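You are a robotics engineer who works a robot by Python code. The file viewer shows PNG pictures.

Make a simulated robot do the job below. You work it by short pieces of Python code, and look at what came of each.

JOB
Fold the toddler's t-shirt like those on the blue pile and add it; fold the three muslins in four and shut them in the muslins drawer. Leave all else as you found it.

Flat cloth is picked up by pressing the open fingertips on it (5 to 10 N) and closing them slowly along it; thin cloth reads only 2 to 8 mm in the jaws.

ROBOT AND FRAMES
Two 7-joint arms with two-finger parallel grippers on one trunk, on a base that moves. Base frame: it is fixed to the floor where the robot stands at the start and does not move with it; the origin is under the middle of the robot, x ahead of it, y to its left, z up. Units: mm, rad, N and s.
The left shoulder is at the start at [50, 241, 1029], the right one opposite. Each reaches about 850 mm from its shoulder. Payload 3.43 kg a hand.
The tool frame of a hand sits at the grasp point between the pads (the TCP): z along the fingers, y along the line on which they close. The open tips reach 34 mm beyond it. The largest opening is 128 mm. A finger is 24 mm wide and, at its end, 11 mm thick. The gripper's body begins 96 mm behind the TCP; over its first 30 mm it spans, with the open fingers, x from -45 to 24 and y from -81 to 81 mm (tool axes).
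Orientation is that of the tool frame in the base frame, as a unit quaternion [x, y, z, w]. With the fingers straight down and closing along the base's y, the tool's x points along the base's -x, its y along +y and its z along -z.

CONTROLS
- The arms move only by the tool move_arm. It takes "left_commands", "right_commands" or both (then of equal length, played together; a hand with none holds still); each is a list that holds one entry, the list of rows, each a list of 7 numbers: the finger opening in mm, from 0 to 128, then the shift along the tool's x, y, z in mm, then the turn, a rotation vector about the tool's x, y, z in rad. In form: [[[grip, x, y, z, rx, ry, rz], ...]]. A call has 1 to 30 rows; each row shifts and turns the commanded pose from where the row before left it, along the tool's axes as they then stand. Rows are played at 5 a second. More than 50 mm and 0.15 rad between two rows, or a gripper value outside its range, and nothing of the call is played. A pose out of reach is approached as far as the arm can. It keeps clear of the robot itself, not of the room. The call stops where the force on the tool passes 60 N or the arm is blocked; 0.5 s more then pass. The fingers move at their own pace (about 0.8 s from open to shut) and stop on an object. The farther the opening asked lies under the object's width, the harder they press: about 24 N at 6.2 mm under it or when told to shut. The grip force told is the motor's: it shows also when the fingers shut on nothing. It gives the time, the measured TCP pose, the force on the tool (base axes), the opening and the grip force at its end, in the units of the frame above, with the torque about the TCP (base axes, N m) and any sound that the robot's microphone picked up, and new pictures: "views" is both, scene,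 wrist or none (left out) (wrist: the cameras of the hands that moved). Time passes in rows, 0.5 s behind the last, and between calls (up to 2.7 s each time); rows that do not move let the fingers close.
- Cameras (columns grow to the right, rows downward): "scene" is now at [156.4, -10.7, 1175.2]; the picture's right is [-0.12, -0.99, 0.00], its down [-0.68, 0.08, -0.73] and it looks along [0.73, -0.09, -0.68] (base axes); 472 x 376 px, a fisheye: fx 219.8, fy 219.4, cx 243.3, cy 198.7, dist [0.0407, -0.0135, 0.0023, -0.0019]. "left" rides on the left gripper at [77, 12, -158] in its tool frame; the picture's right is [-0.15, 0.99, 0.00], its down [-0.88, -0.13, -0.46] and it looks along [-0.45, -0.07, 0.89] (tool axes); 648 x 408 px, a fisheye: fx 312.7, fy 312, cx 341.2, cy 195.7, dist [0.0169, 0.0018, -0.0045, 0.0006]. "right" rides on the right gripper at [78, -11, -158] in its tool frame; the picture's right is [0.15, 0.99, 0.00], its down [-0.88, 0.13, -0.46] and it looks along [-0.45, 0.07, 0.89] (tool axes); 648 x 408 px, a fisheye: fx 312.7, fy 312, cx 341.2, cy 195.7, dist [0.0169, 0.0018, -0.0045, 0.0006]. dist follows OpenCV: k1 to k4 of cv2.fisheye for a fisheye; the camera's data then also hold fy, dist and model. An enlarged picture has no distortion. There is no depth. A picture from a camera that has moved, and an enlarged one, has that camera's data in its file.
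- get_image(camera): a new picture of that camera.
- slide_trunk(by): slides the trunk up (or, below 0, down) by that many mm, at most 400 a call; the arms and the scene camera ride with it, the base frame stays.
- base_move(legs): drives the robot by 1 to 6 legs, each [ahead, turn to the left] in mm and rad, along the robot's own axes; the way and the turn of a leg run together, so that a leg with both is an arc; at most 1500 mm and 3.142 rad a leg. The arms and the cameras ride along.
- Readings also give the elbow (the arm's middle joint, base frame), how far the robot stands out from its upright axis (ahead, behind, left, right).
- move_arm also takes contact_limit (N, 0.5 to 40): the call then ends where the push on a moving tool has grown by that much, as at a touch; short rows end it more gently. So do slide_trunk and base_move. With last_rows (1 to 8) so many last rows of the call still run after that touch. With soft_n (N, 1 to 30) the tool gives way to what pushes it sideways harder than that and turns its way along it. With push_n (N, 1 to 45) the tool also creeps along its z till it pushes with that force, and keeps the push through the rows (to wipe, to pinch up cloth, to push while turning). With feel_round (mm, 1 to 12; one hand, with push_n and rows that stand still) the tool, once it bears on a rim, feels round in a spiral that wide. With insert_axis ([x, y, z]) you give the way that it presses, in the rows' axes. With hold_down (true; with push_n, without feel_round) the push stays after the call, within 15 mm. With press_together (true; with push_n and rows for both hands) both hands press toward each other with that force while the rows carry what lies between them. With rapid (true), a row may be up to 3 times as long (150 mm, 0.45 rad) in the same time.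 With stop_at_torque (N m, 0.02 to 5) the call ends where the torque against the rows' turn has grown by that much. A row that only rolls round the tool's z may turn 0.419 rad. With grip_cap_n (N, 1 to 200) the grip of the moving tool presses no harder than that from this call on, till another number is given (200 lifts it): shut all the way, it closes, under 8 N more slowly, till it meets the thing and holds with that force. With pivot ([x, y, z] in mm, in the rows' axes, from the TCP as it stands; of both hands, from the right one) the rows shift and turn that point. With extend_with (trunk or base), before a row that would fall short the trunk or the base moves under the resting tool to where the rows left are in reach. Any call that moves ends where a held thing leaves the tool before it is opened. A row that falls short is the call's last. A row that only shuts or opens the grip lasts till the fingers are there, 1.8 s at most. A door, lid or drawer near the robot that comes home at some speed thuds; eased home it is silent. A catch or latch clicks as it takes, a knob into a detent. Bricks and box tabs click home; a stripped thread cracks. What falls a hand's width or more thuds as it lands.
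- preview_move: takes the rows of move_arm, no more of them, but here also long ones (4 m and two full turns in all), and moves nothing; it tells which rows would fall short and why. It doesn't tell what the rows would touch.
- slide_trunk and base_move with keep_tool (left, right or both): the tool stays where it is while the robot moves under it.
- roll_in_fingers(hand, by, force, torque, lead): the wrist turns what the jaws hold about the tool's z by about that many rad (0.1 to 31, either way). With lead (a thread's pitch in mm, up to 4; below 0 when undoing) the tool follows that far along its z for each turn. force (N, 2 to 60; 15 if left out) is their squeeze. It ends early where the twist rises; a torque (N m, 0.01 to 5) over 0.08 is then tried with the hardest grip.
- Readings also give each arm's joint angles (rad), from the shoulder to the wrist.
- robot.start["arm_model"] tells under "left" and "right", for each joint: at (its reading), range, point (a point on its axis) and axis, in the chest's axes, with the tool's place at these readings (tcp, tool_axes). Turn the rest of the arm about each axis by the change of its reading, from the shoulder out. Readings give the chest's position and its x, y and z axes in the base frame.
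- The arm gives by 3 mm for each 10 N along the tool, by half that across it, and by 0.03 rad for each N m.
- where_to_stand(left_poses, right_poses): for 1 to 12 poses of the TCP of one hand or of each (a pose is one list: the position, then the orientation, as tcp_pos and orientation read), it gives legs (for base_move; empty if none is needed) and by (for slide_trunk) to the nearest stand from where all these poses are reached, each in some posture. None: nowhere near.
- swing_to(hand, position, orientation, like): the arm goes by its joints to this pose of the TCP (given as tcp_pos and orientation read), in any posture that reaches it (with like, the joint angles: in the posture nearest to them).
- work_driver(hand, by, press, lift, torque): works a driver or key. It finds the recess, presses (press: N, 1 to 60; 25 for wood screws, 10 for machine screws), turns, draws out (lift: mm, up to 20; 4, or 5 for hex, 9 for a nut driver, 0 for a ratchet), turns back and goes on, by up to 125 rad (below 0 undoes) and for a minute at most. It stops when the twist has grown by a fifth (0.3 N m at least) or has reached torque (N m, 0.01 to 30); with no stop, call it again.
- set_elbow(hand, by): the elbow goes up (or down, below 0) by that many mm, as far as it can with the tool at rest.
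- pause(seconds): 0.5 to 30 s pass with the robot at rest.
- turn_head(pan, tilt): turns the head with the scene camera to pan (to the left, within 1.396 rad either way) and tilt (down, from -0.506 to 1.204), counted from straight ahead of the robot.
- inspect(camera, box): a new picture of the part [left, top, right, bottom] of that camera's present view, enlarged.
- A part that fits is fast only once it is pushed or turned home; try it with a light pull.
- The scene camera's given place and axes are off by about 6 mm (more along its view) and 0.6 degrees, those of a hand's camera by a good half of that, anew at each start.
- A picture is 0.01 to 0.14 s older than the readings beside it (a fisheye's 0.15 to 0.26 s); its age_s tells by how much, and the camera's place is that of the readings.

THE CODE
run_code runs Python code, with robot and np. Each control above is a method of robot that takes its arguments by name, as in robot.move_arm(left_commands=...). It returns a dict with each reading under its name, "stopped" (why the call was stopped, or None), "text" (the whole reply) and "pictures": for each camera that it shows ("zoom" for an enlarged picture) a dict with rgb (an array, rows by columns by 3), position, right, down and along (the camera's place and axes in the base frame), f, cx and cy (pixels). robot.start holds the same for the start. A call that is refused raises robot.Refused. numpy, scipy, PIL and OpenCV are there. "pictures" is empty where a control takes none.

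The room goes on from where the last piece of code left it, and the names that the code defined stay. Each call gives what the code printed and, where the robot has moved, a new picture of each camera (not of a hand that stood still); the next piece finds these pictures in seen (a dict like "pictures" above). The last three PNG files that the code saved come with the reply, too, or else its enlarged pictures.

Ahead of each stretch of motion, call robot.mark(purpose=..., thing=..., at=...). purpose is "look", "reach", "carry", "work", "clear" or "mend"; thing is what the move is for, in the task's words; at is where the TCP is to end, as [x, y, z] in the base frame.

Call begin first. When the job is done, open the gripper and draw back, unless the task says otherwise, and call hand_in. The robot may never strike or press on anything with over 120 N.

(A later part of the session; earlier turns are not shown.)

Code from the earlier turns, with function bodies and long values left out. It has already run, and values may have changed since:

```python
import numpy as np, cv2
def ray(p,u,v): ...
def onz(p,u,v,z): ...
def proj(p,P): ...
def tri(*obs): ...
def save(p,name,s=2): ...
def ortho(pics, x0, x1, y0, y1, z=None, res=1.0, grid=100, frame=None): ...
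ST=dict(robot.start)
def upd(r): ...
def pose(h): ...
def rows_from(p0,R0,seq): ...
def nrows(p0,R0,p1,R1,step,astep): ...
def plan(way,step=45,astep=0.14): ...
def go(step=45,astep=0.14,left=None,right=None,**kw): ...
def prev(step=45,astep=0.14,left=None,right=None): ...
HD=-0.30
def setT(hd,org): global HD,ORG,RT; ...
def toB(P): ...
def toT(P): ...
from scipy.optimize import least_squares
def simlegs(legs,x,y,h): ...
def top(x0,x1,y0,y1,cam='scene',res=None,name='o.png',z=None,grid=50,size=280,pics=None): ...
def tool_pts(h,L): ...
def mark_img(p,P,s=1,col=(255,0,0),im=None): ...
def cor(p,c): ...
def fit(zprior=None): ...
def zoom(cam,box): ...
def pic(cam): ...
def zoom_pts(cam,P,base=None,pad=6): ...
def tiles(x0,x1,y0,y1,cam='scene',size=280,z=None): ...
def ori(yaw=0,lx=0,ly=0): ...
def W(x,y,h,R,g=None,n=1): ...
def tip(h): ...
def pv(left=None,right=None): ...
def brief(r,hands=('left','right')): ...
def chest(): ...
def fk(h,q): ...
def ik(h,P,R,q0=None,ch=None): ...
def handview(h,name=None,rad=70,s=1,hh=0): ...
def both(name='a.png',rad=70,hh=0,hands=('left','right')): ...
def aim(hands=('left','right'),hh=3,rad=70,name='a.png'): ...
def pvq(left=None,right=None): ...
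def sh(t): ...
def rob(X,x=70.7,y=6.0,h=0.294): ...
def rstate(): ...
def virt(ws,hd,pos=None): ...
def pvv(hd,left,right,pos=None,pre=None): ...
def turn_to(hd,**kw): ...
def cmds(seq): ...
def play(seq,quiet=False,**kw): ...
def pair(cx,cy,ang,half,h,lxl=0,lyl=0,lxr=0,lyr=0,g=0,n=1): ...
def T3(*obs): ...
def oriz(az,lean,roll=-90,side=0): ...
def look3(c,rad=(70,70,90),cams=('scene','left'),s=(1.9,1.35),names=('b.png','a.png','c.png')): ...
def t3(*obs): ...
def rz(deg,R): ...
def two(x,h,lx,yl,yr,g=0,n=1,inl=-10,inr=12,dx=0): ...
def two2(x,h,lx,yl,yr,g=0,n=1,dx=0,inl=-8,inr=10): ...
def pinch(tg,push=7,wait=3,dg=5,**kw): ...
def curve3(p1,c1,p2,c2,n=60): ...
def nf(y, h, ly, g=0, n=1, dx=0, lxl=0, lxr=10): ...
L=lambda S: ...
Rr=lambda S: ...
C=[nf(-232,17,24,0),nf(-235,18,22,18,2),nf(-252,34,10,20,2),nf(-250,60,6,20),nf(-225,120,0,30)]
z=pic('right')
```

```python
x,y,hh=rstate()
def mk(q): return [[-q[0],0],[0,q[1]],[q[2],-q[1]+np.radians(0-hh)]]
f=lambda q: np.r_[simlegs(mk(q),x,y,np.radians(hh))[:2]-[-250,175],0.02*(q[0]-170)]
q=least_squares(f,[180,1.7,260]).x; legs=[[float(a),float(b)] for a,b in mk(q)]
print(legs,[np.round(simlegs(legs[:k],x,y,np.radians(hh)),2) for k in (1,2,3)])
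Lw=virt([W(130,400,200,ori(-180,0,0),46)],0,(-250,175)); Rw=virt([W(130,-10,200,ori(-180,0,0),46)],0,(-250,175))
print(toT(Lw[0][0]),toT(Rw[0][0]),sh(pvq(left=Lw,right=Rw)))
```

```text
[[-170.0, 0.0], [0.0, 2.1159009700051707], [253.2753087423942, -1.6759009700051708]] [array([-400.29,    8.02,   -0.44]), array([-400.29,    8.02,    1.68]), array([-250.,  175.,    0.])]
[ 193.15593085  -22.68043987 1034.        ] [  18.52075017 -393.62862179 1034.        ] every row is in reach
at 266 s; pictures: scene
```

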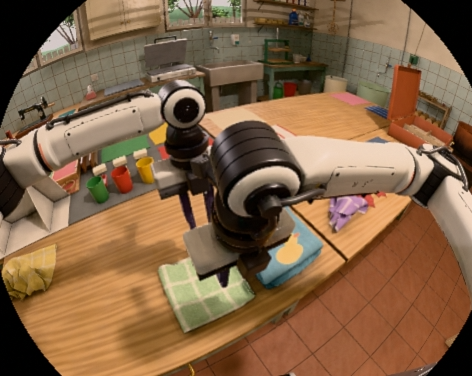

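```python
th=np.radians(60)
def mk(q): return [[-q[0],0],[0,th-np.radians(hh)],[q[1],0],[80*th,-th]]
q=least_squares(lambda q: simlegs(mk(q),x,y,np.radians(hh))[:2]-[-252,175],[160,150]).x
legs=[[float(a),float(b)] for a,b in mk(q)]; print(legs)
robot.mark(purpose='reach',thing='pink muslin',at=list(map(float,W(130,400,200,ori(-180,0,0))[0])))
r=go(left=Lw,right=Rw)
print(ST['stands out'])
if not r['stopped']:
    r=upd(robot.base_move(legs=legs)); print(r['stopped'],np.round(rstate(),1)); brief(r)
    top(-40,560,-100,560,name='a.png')
```

```text
[[-165.04788158737384, 0.0], [0.0, 1.4871975511965976], [149.06278778097982, 0.0], [83.7758040957278, -1.0471975511965976]]
t=267.2 stopped=None
  left tip=[197.  -23.4 196.7] F=[ 1.2 -0.5 -0.3] w=46.7 gf=0.1 q=[ 1.86  0.94 -1.5   2.03  1.86 -1.76 -2.02]
  right tip=[  20.4 -396.3  201.1] F=[ 0.5  0.5 -0.5] w=46.1 gf=0.1 q=[ 1.78  0.83 -1.4   2.02 -1.3   1.8   1.23]
[485.0, 280.0, 541.0, 520.0]
None [-249.5  177.2    0.5]
t=276.0 stopped=None
  left tip=[132.9 406.  196. ] F=[ 0.1 -0.4  0.6] w=46.7 gf=0.1 q=[ 1.86  0.94 -1.5   2.03  1.86 -1.76 -2.02]
  right tip=[136.5  -5.8 200.3] F=[ 0.   0.6 -0.8] w=46.1 gf=0.1 q=[ 1.78  0.83 -1.4   2.01 -1.3   1.8   1.23]
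at 276 s; pictures: scene, right, left, a.png
```

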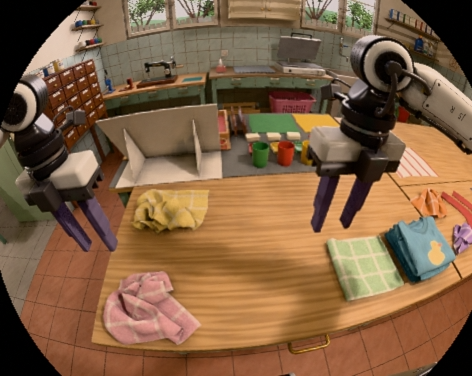

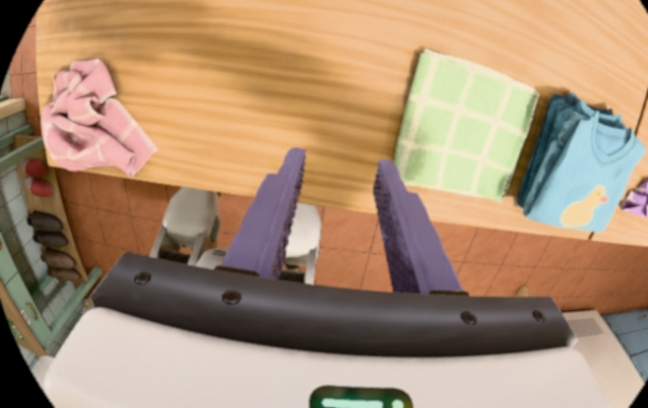

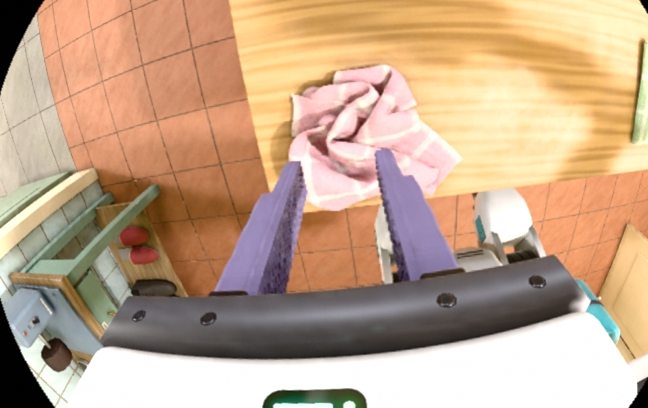

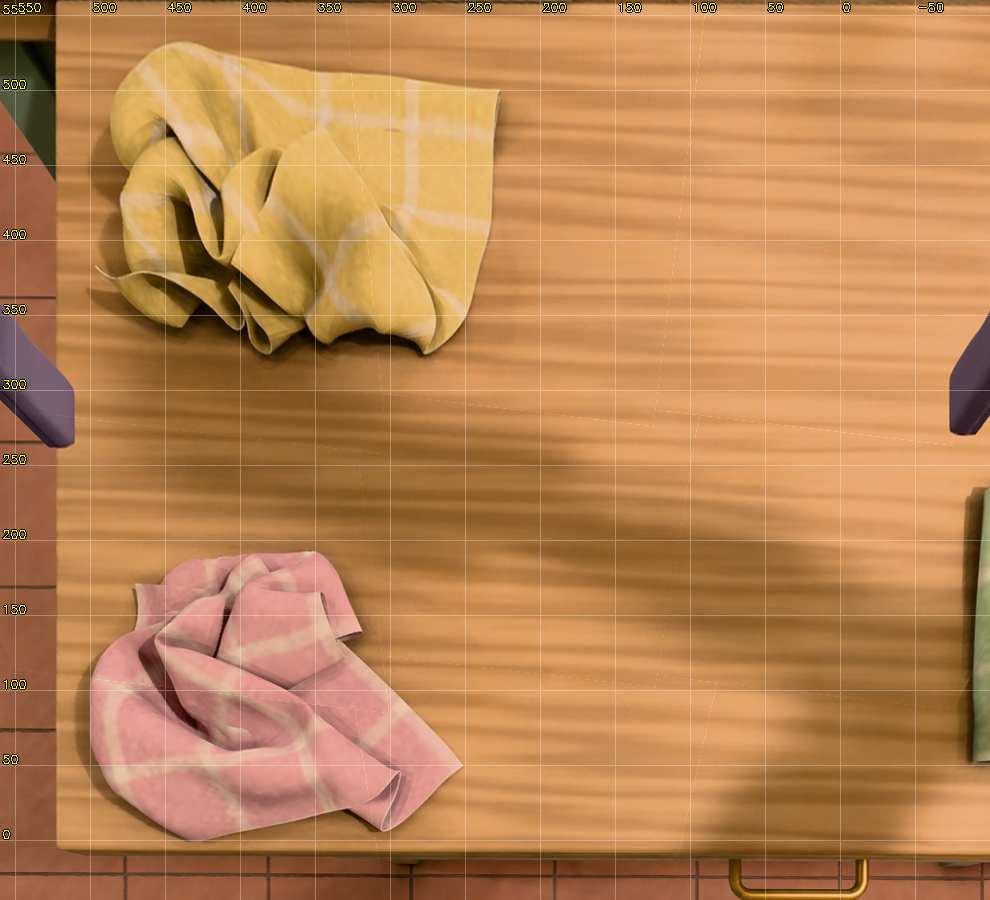

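```python
ps=look3((95,375,15),rad=(100,130,15),cams=('scene','left','right'))
```

```text
at 276 s; pictures: b.png, a.png, c.png
```

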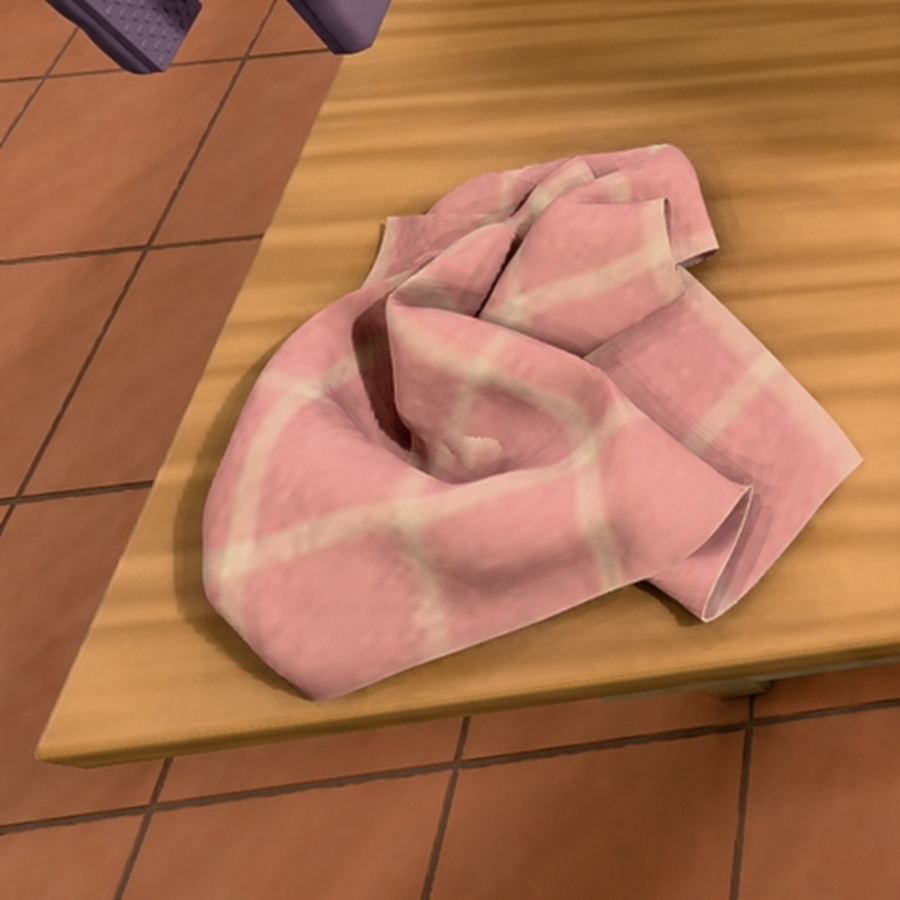

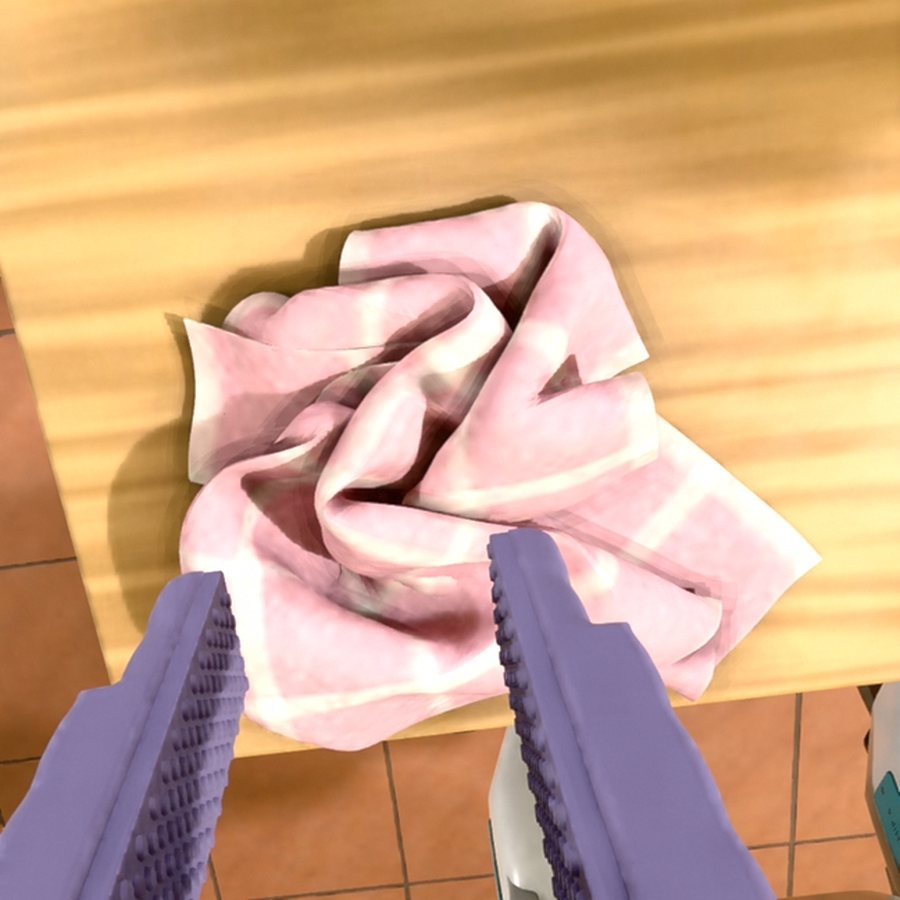

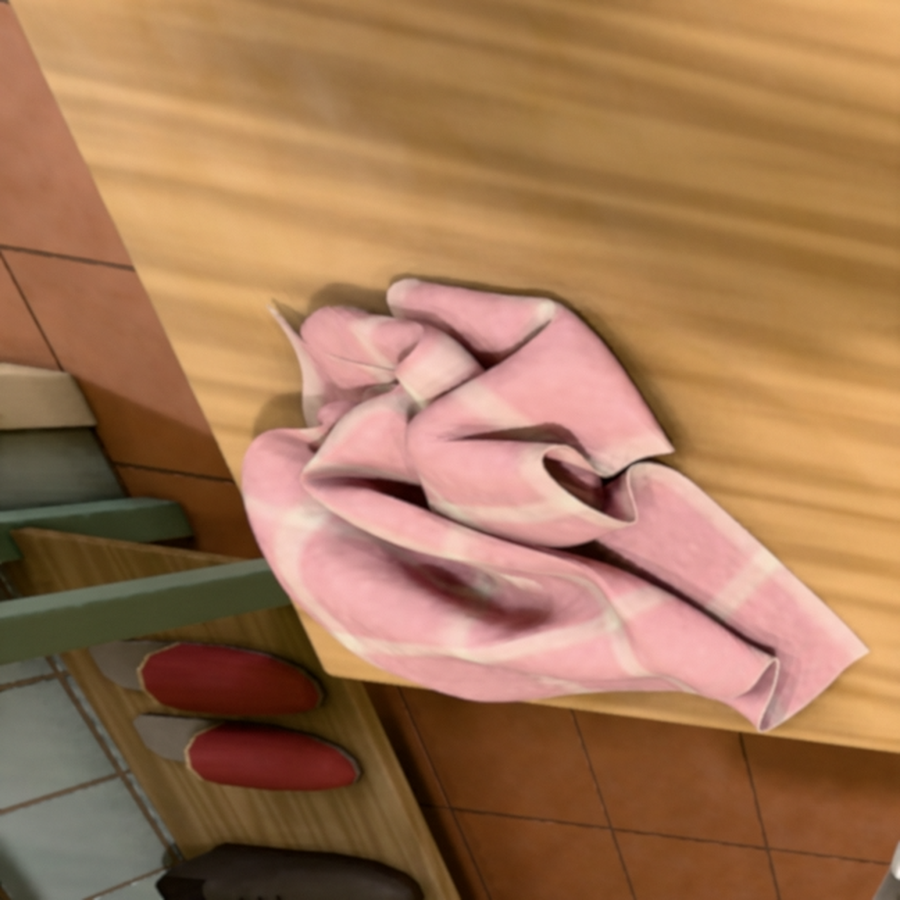

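```python
S,Lc,Rc=ps
A_=t3((S,863,460),(Lc,822,560),(Rc,869,652)); print(A_)
print('pleat tip',t3((S,752,486),(Lc,722,600),(Rc,777,658)))
print('pleat base',t3((S,706,622),(Lc,695,700),(Rc,766,731)))
print('edge',t3((S,765,355),(Lc,722,468),(Rc,775,560)))
for lean in (0,8,15):
    Rp=oriz(133,lean,roll=-180)
    print(lean,np.round(RT.inv().apply(Rp.apply(np.eye(3))),2).tolist(),sh(pvq(right=[W(70,200,110,ori(-90,0,0),40),W(49.5,271.5,40,Rp,40),W(49.5,271.5,3,Rp,40)])))
```

```text
(array([ 48.9, 251.3,   4.4]), array([0.5, 1.4, 1.5]))
pleat tip (array([ 42.7, 290.1,  13.4]), array([0.2, 1.6, 1.8]))
pleat base (array([  3.5, 300.8,  15.6]), array([0.6, 1.1, 1.6]))
edge (array([ 89.4, 289.1,   6.8]), array([2.7, 1.7, 2.4]))
0 [[-0.68, 0.73, 0.0], [0.73, 0.68, 0.0], [0.0, 0.0, -1.0]] every row is in reach
8 [[-0.68, 0.72, 0.14], [0.73, 0.68, 0.0], [-0.09, 0.1, -0.99]] every row is in reach
15 [[-0.66, 0.71, 0.26], [0.73, 0.68, 0.0], [-0.18, 0.19, -0.97]] every row is in reach
at 276 s; pictures: scene
```

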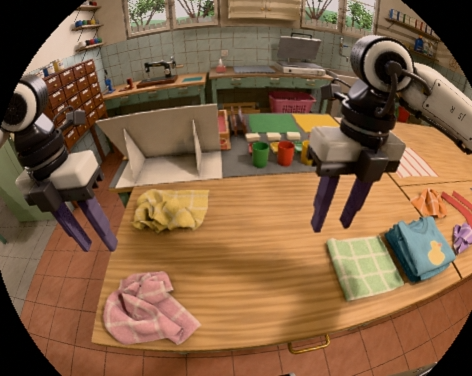

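```python
Rp=oriz(133,0,roll=-180)
e1=np.array([.73,.68]); e4=np.array([-.68,.73]); cp=A_[0][:2]+13*e1+13*e4; print(cp)
robot.mark(purpose='reach',thing='pink muslin',at=list(map(float,W(*cp,3,Rp)[0])))
r=go(right=[W(75,200,120,ori(-75,0,0),40),W(*(cp+[2,-6]),55,Rp,40),W(*cp,24,Rp,40)])
aim(hands=('right',),hh=3,rad=60)
```

```text
[ 49.55 269.63]
t=280.3 stopped=None
  right tip=[ 48.  269.9  24.3] F=[ 0.2 -0.2  1. ] w=40.0 gf=0.0 q=[ 1.45 -0.04 -1.64  1.78 -1.7   1.53 -0.48]
at 280 s; pictures: scene, right, a.png
```

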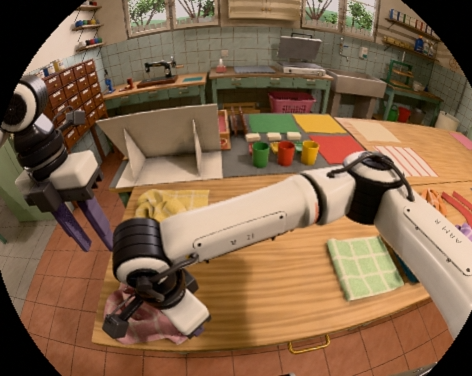

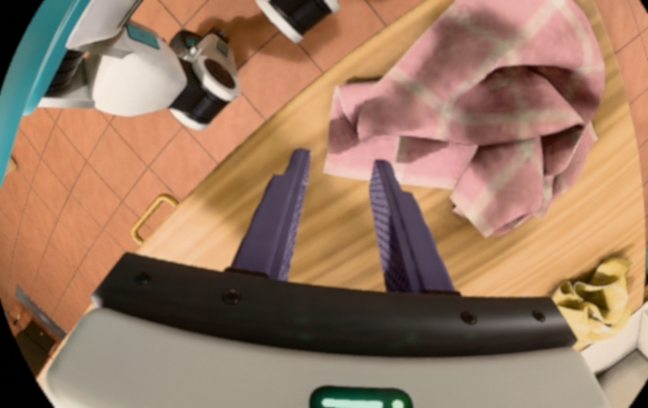

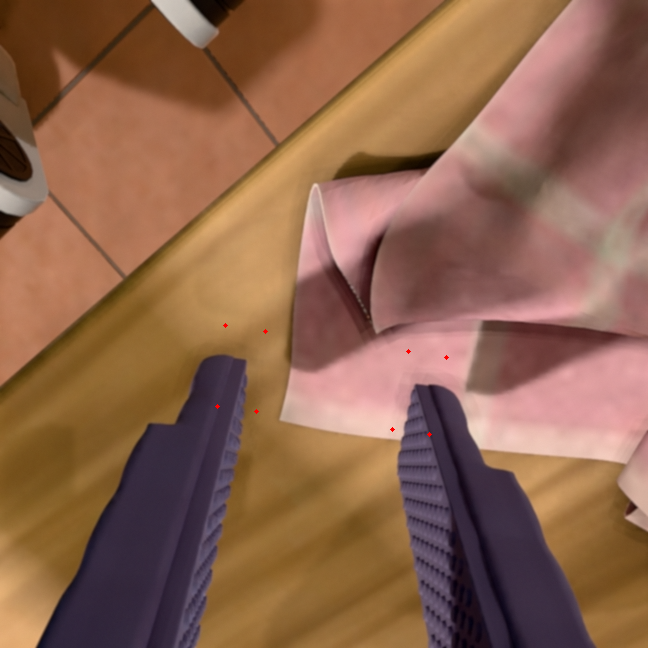

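```python
r=pinch({'right':(*(cp+1.0*e1-1.0*e4),4,Rp)},push=7)
both(rad=60,hands=('right',))
```

```text
t=289.2 stopped=None
  right tip=[5.270e+01 2.696e+02 1.000e-01] F=[0.3 1.  5.5] w=2.3 gf=5.8 q=[ 1.42 -0.04 -1.69  1.76 -1.74  1.49 -0.49]
at 289 s; pictures: scene, right, a.png
```

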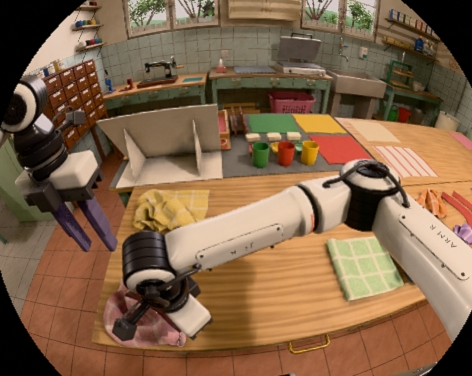

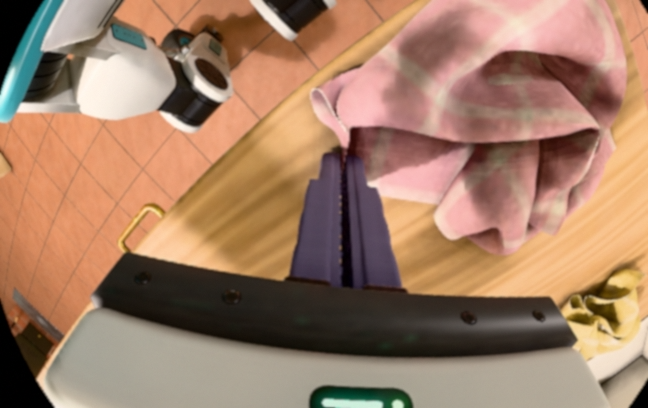

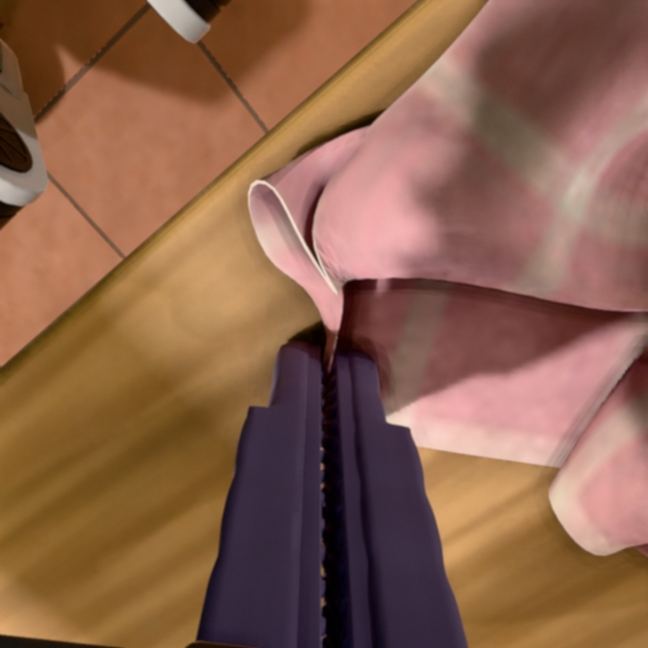

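```python
RW=[W(*cp,70,Rp,0),W(110,250,220,ori(-65,15,0),0),W(190,170,400,ori(-85,42,0),0),W(230,110,520,ori(-90,60,0),0)]
LW=[W(133,430,205,ori(-170,0,-4),46),W(170,440,215,ori(-150,0,-15),46),W(215,390,215,ori(-115,0,-45),46),W(230,300,200,ori(-90,0,-68),46)]
print(sh(pvq(left=LW,right=RW)))
```

```text
every row is in reach
at 289 s; pictures: scene
```

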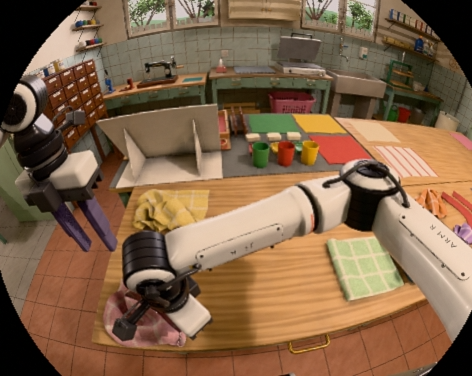

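```python
robot.mark(purpose='carry',thing='pink muslin',at=list(map(float,RW[-1][0])))
r=go(left=LW,right=RW,step=38)
r=upd(robot.pause(seconds=1.0))
ps=look3((230,120,260),rad=(110,110,250),cams=('scene','left','right'))
```

```text
t=293.3 stopped=None
  left tip=[231.2 300.1 201.6] F=[ 0.5 -0.4 -0.3] w=46.7 gf=0.0 q=[ 1.38  1.06 -1.45  1.61  2.63 -1.06 -1.4 ]
  right tip=[230.  110.9 519.8] F=[-0.4 -0.1  0.7] w=2.4 gf=5.8 q=[ 2.4   0.44 -1.36  1.83 -1.74  1.74 -0.22]
at 295 s; pictures: scene, right, left, b.png, a.png, c.png
```

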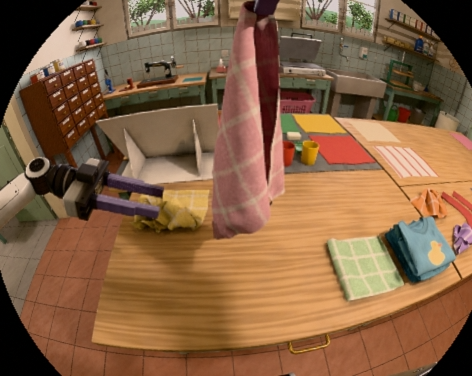

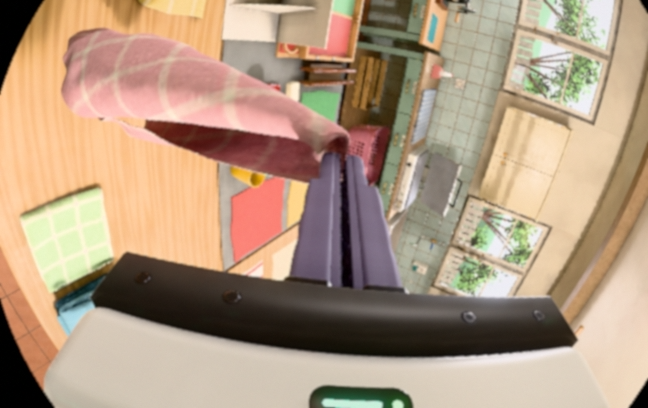

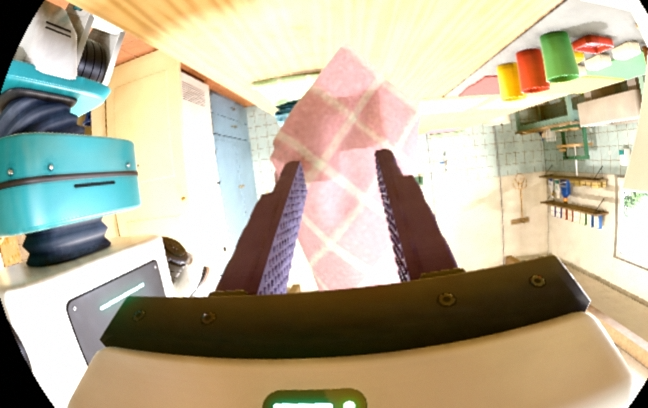

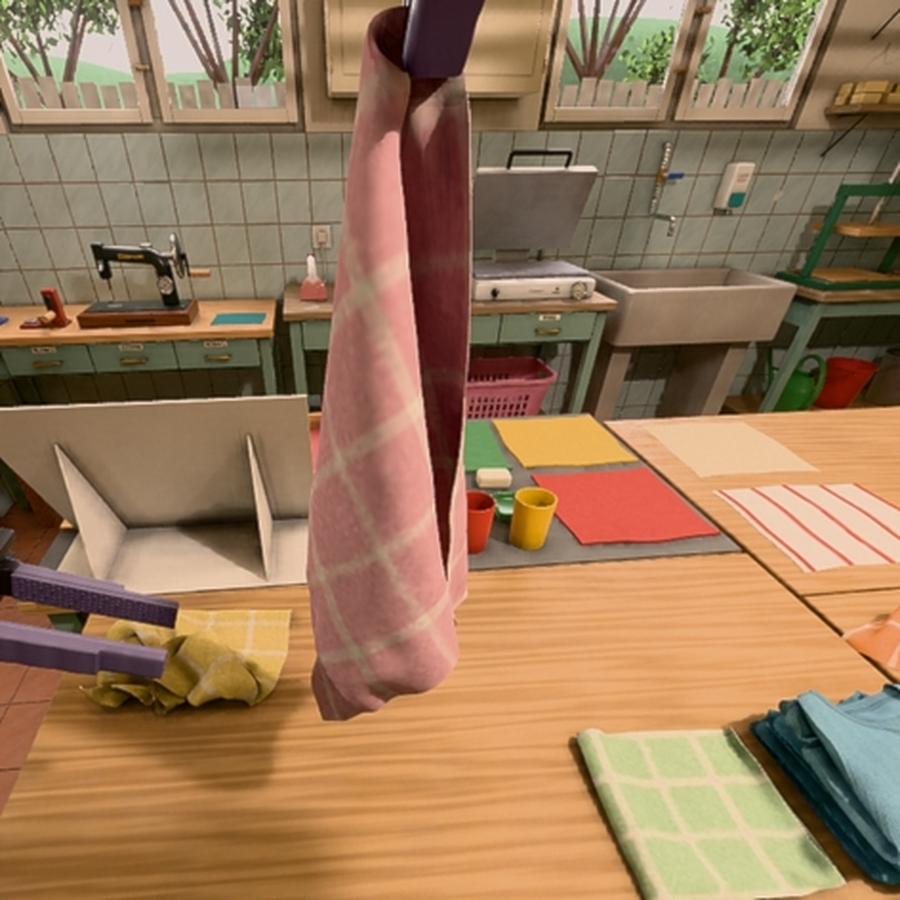

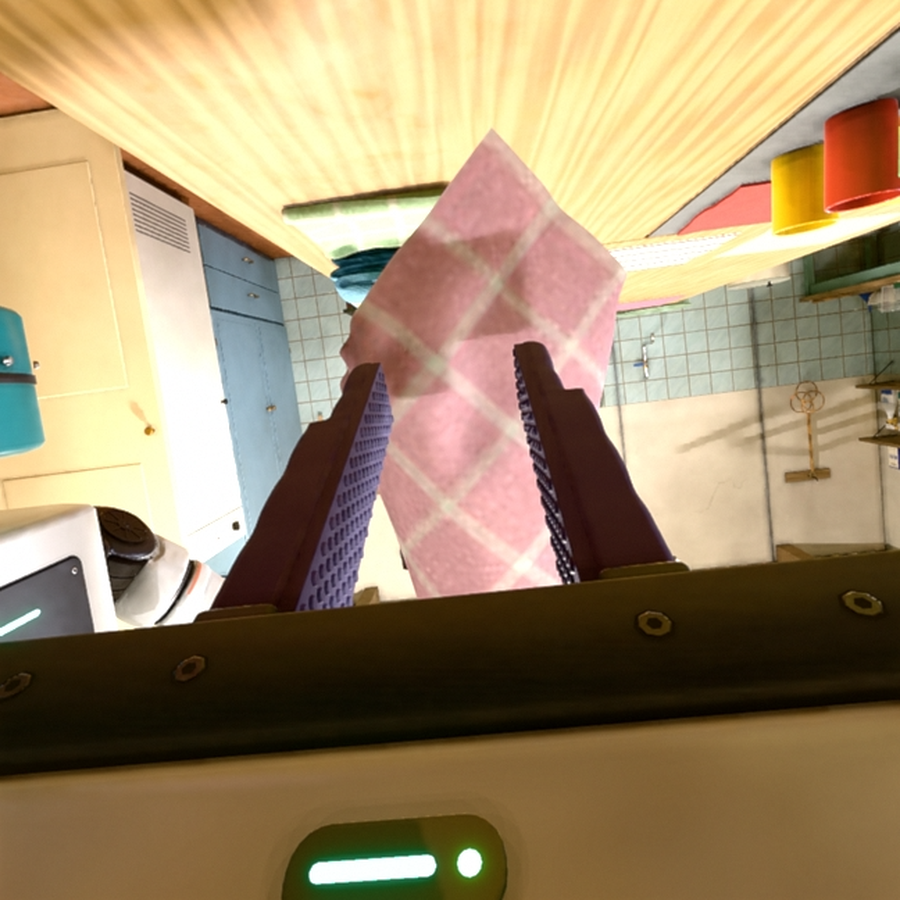

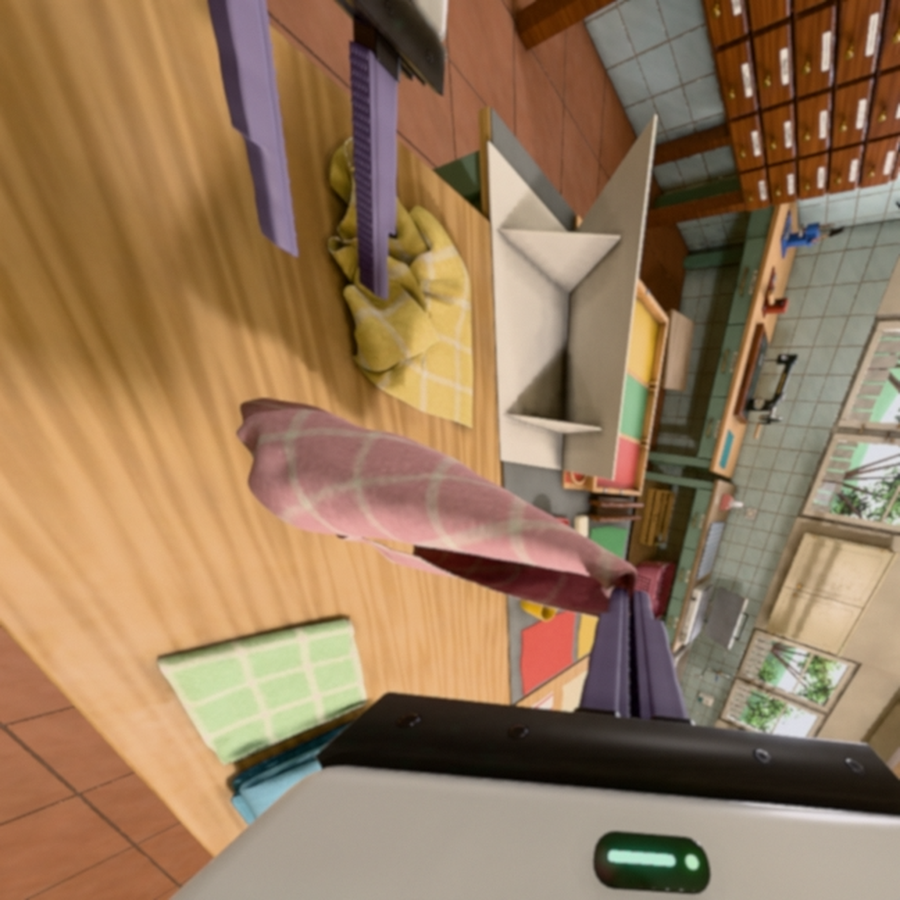

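```python
ps=look3((230,105,200),rad=(70,60,90),cams=('scene','right','left'))
```

```text
at 299 s; pictures: b.png, a.png, c.png
```

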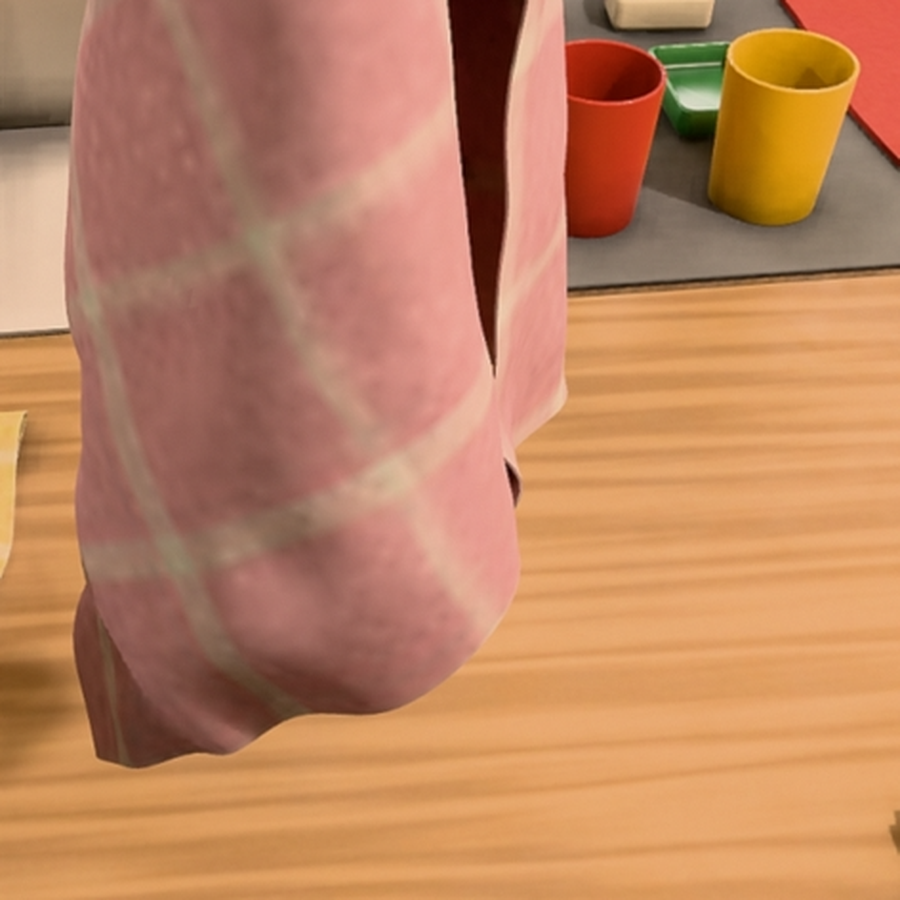

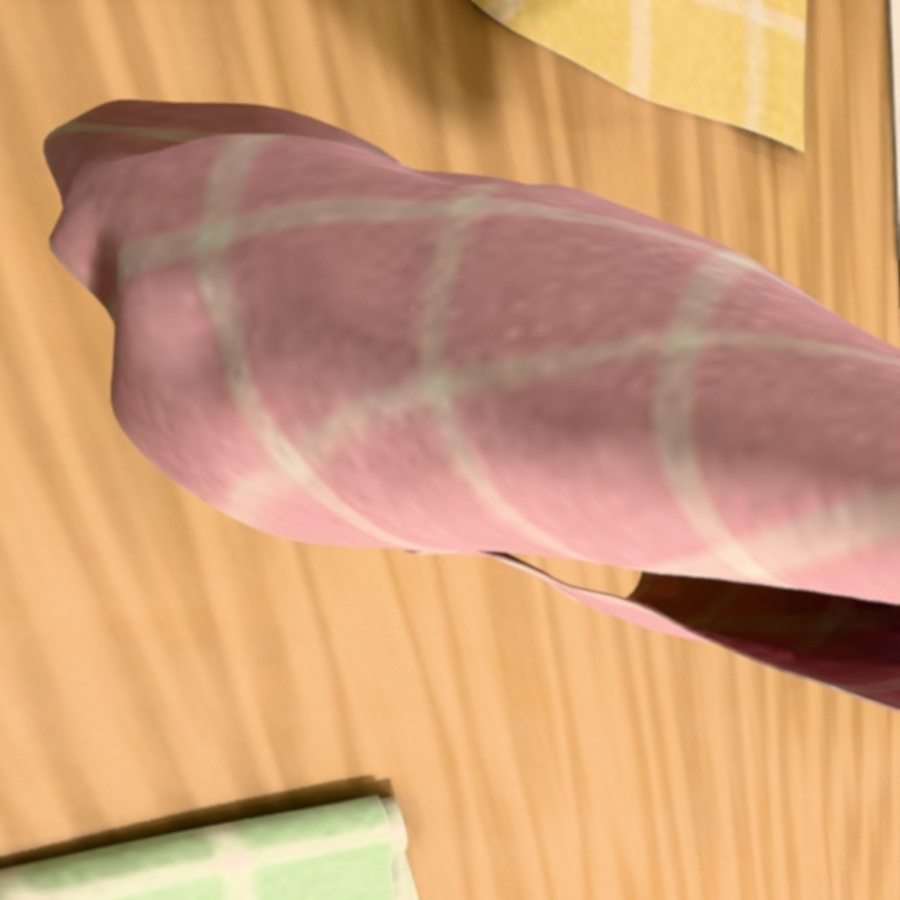

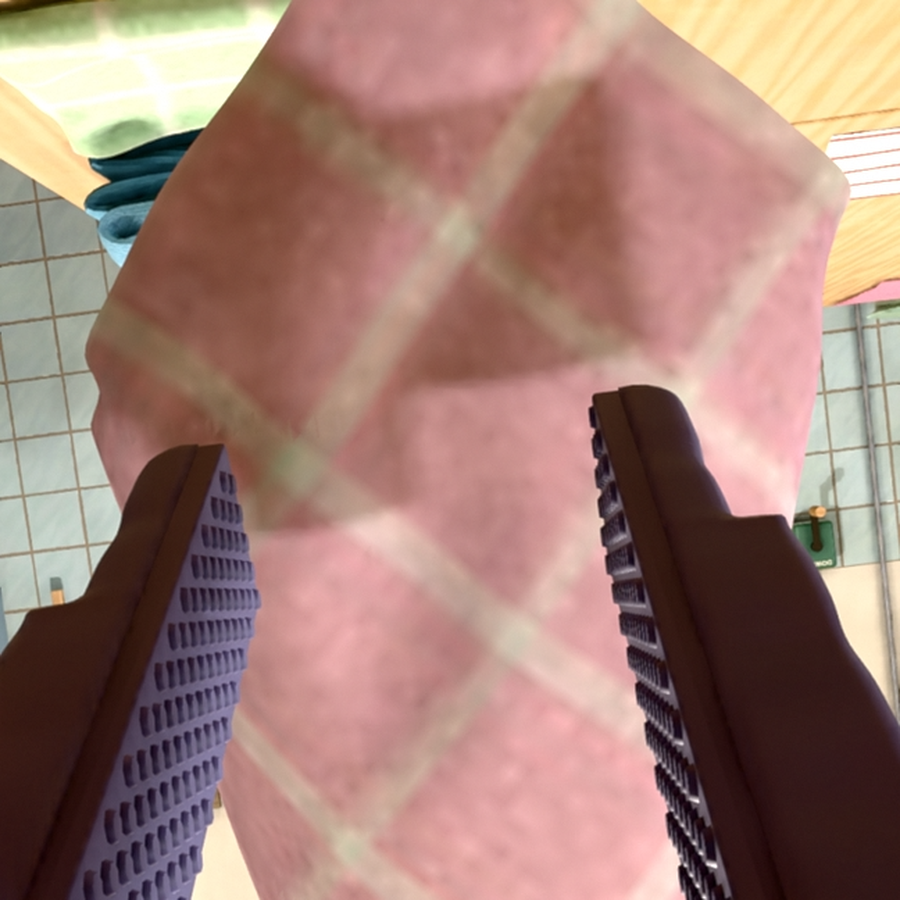

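```python
S,Rc,Lc=ps
print('corner',t3((S,520,497),(Rc,408,551)))
print('edge2 far',t3((S,566,400),(Rc,632,600)))
print('near wall',t3((S,395,478),(Rc,295,465)),t3((S,180,565),(Rc,215,238)),t3((S,262,243),(Rc,437,385)))
print([ (j['range']) for j in robot.start['arm_model']['right']['joints']] if 'joints' in robot.start['arm_model']['right'] else robot.start['arm_model']['right'])
for az in (-30,-45,-60,-75):
    for P,ln in (((260,110,520),60),((280,20,520),60),((300,160,520),68)):
        print(az,P,sh(pvq(right=[W(*P,oriz(az,ln),0)]))[:150])
```

```text
corner (array([185.6,  84.1, 223.7]), array([1.5, 1.5]))
edge2 far (array([265.4,  47.7, 184. ]), array([1., 1.]))
near wall (array([154.9, 119.4, 262.7]), array([0.5, 0.5])) (array([160.8, 165.7, 236.3]), array([0.1, 0.1])) (array([167.3, 145.7, 315. ]), array([0.1, 0.1]))
{'at': [1.69733, 0.59568, -1.31319, 1.81741, -1.38213, 1.86087, -1.87832], 'range': [[-1.15192, 2.96706], [-0.40143, 2.56563], [-2.56563, 2.56563], [0.03491, 2.51327], [-2.86234, 2.86234], [-2.00713, 2.00713], [-3.00197, 3.00197]], 'point': [[50.0, -176.8, 0.0], [50.0, -241.2, 0.0], [126.4, -293.3, 9.7], [314.7, -399.1, 38.8], [360.9, -318.4, 69.9], [420.2, -132.1, 128.2], [420.2, -132.1, 73.2]], 'axis': [[0.0, -1.0, 0.0], [0.1263, 0.0, -0.992], [0.8212, -0.561, 0.1045], [-0.2639, -0.2109, 0.9412], [0.2903, 0.9132, 0.286], [-0.953, 0.303, 0.0], [0.0, 0.0, -1.0]], 'slides': [False, False, False, False, False, False, False], 'tcp': [420.2, -132.1, -107.8], 'tool_axes': [[-1.0, 0.0002, 0.0], [0.0002, 1.0, 0.0], [0.0, 0.0, -1.0]]}
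-30 (260, 110, 520) every row is in reach
-30 (280, 20, 520) every row is in reach
-30 (300, 160, 520) every row is in reach
-45 (260, 110, 520) every row is in reach
-45 (280, 20, 520) every row is in reach
-45 (300, 160, 520) right hand would fall short: row 1 (row 1: the arm would meet the robot's body; short by 14.0 mm and 0.105 rad; no clear posture reaches the last pose
-60 (260, 110, 520) right hand would fall short: row 1 (row 1: the arm would meet the robot's body; short by 6.0 mm and 0.122 rad; no clear posture reaches the last pose 
-60 (280, 20, 520) every row is in reach
-60 (300, 160, 520) right hand would fall short: row 1 (row 1: the arm would meet the robot's body; short by 34.0 mm and 0.314 rad; no clear posture reaches the last pose
-75 (260, 110, 520) right hand would fall short: row 1 (row 1: the arm would meet the robot's body; short by 17.0 mm and 0.384 rad; no clear posture reaches the last pose
-75 (280, 20, 520) right hand would fall short: row 1 (row 1: the arm would meet the robot's body; short by 10.0 mm and 0.14 rad; no clear posture reaches the last pose 
-75 (300, 160, 520) right hand would fall short: row 1 (row 1: the arm would meet the robot's body; short by 49.0 mm and 0.541 rad; no clear posture reaches the last pose
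at 300 s; pictures: scene
```

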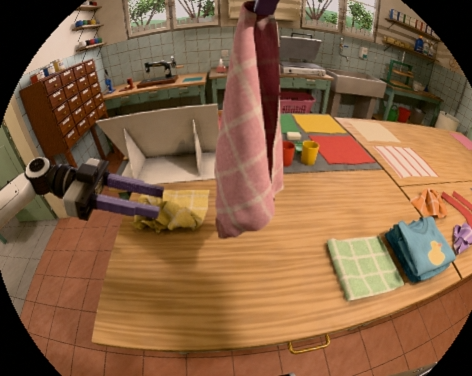

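```python
RW=[W(255,60,522,oriz(-30,60),0),W(280,22,522,oriz(-58,60),0)]
LW=[W(228,250,225,ori(-90,0,-70),40),W(225,185,250,ori(-90,0,-72),36)]
print(sh(pvq(left=LW,right=RW)))
robot.mark(purpose='reach',thing='pink muslin',at=list(map(float,LW[-1][0])))
r=go(left=LW,right=RW,step=25,astep=0.09)
r=upd(robot.pause(seconds=1.0))
ps=look3((245,50,240),rad=(70,70,90),cams=('scene','left','right'))
```

```text
every row is in reach
t=303.2 stopped=None
  left tip=[224.6 184.3 248.9] F=[ 0.4 -0.1  1. ] w=36.5 gf=0.1 q=[ 1.39  0.87 -1.37  1.73  2.51 -0.83 -1.15]
  right tip=[280.7  22.1 522.8] F=[ 0.1 -0.1 -0.7] w=2.4 gf=5.1 q=[ 2.57 -0.08 -2.07  1.05 -1.52  1.98  0.08]
at 305 s; pictures: scene, right, left, b.png, a.png, c.png
```

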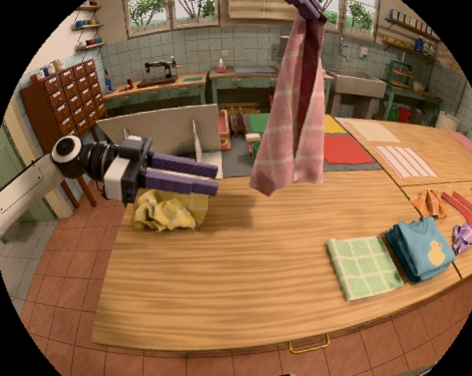

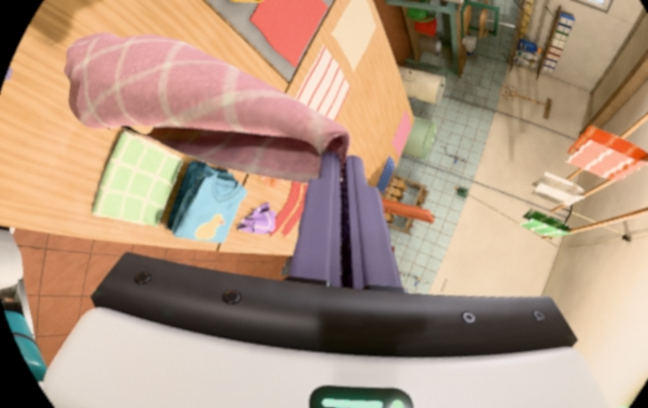

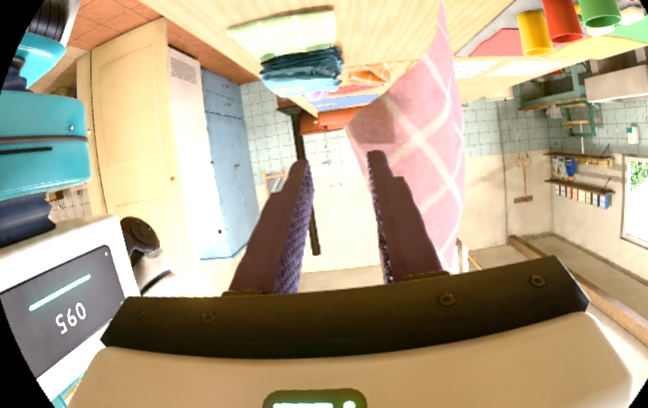

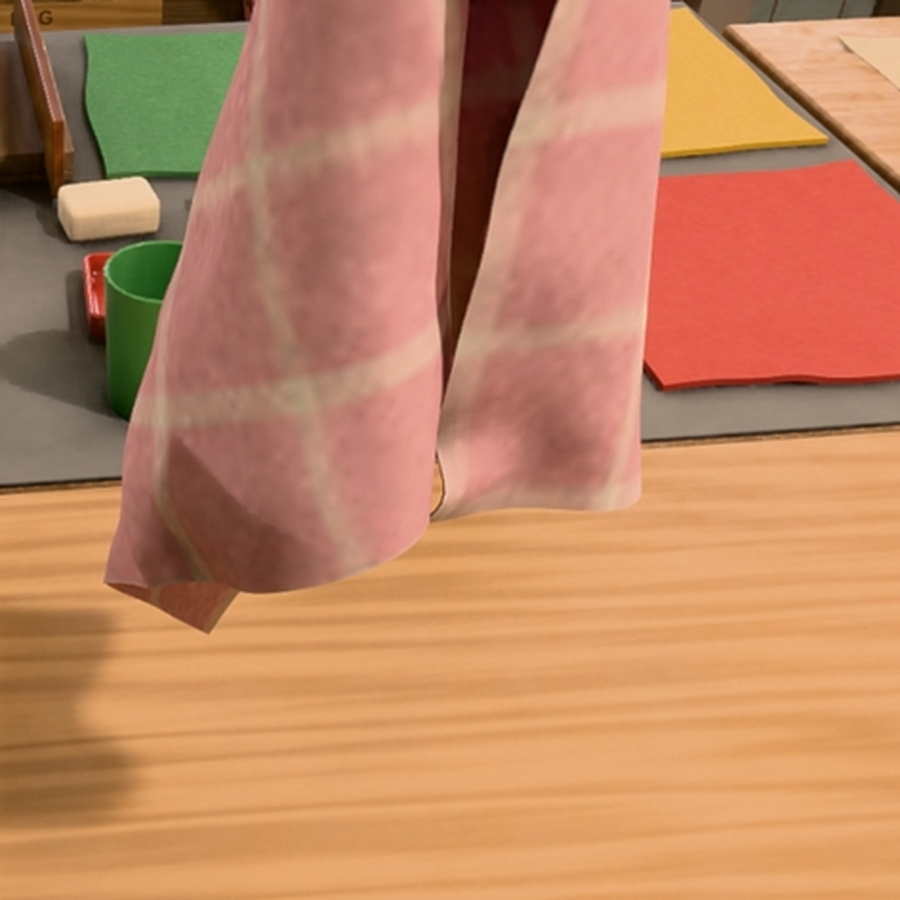

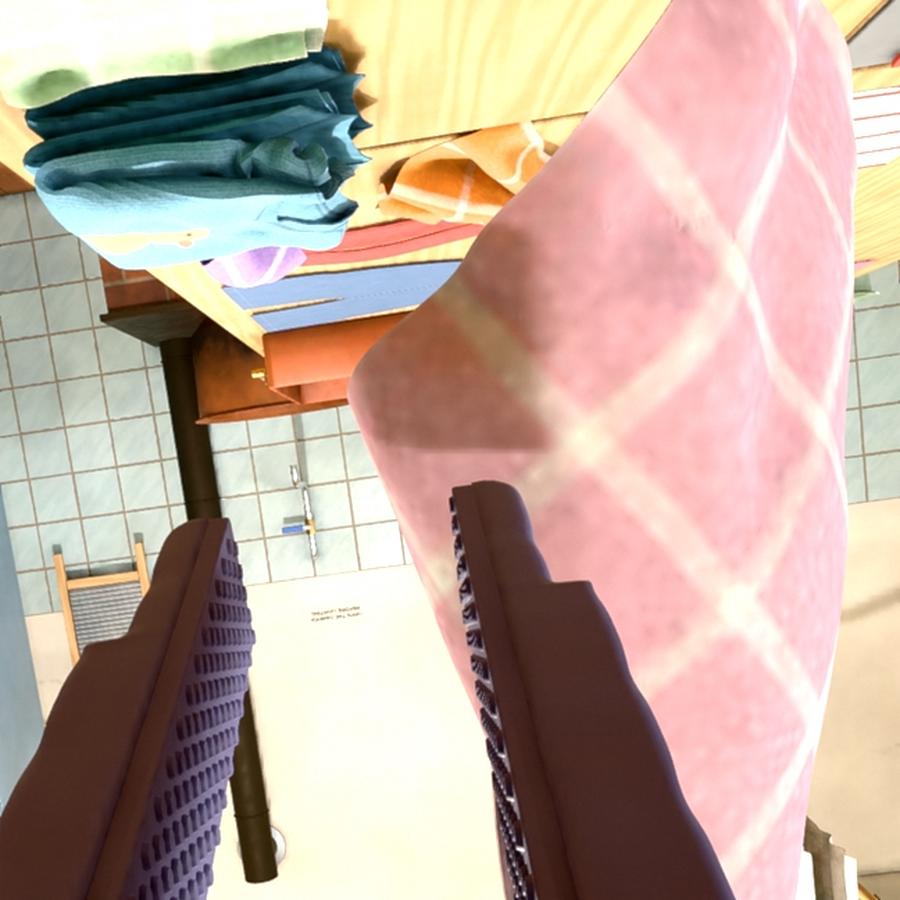

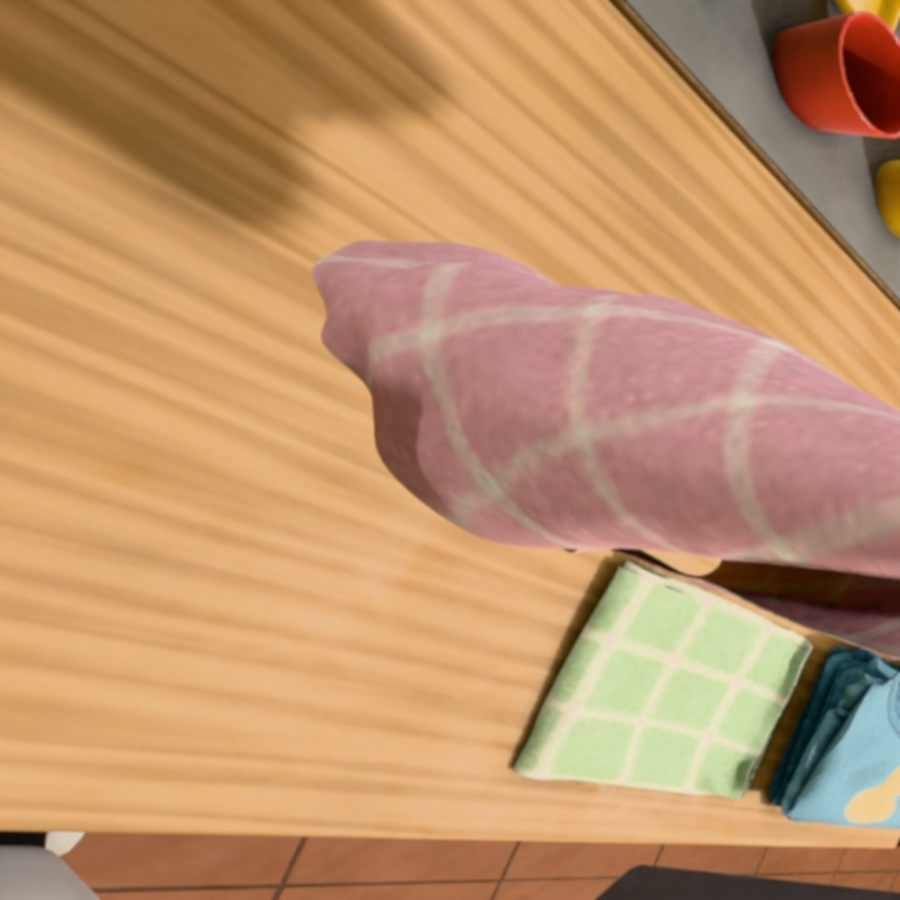

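```python
S,Lc,Rc=ps
print('corner',t3((S,430,516),(Rc,570,551)))
print('wall cross 1',t3((S,298,400),(Lc,583,432),(Rc,492,494)))
print('wall cross 2',t3((S,255,165),(Lc,740,602),(Rc,580,435)))
print('wall edge3 stripe',t3((S,355,565),(Lc,440,290),(Rc,455,510)))
print('wall cross 3',t3((S,162,412),(Lc,738,268),(Rc,430,332)))
ps2=look3((245,30,250),rad=(35,35,60),cams=('scene','right'))
```

```text
corner (array([233.5,  33.2, 225.3]), array([6.6, 6.6]))
wall cross 1 (array([265.9,  68.5, 238.4]), array([12.9, 19.1, 21.7]))
wall cross 2 (array([300.7,  75.6, 290.4]), array([13.6, 19.7, 21.8]))
wall edge3 stripe (array([242.9,  55.4, 193.5]), array([15.9, 10.2, 17. ]))
wall cross 3 (array([309.9,  96.1, 205.8]), array([11.6, 12.1, 14.9]))
at 307 s; pictures: b.png, a.png
```

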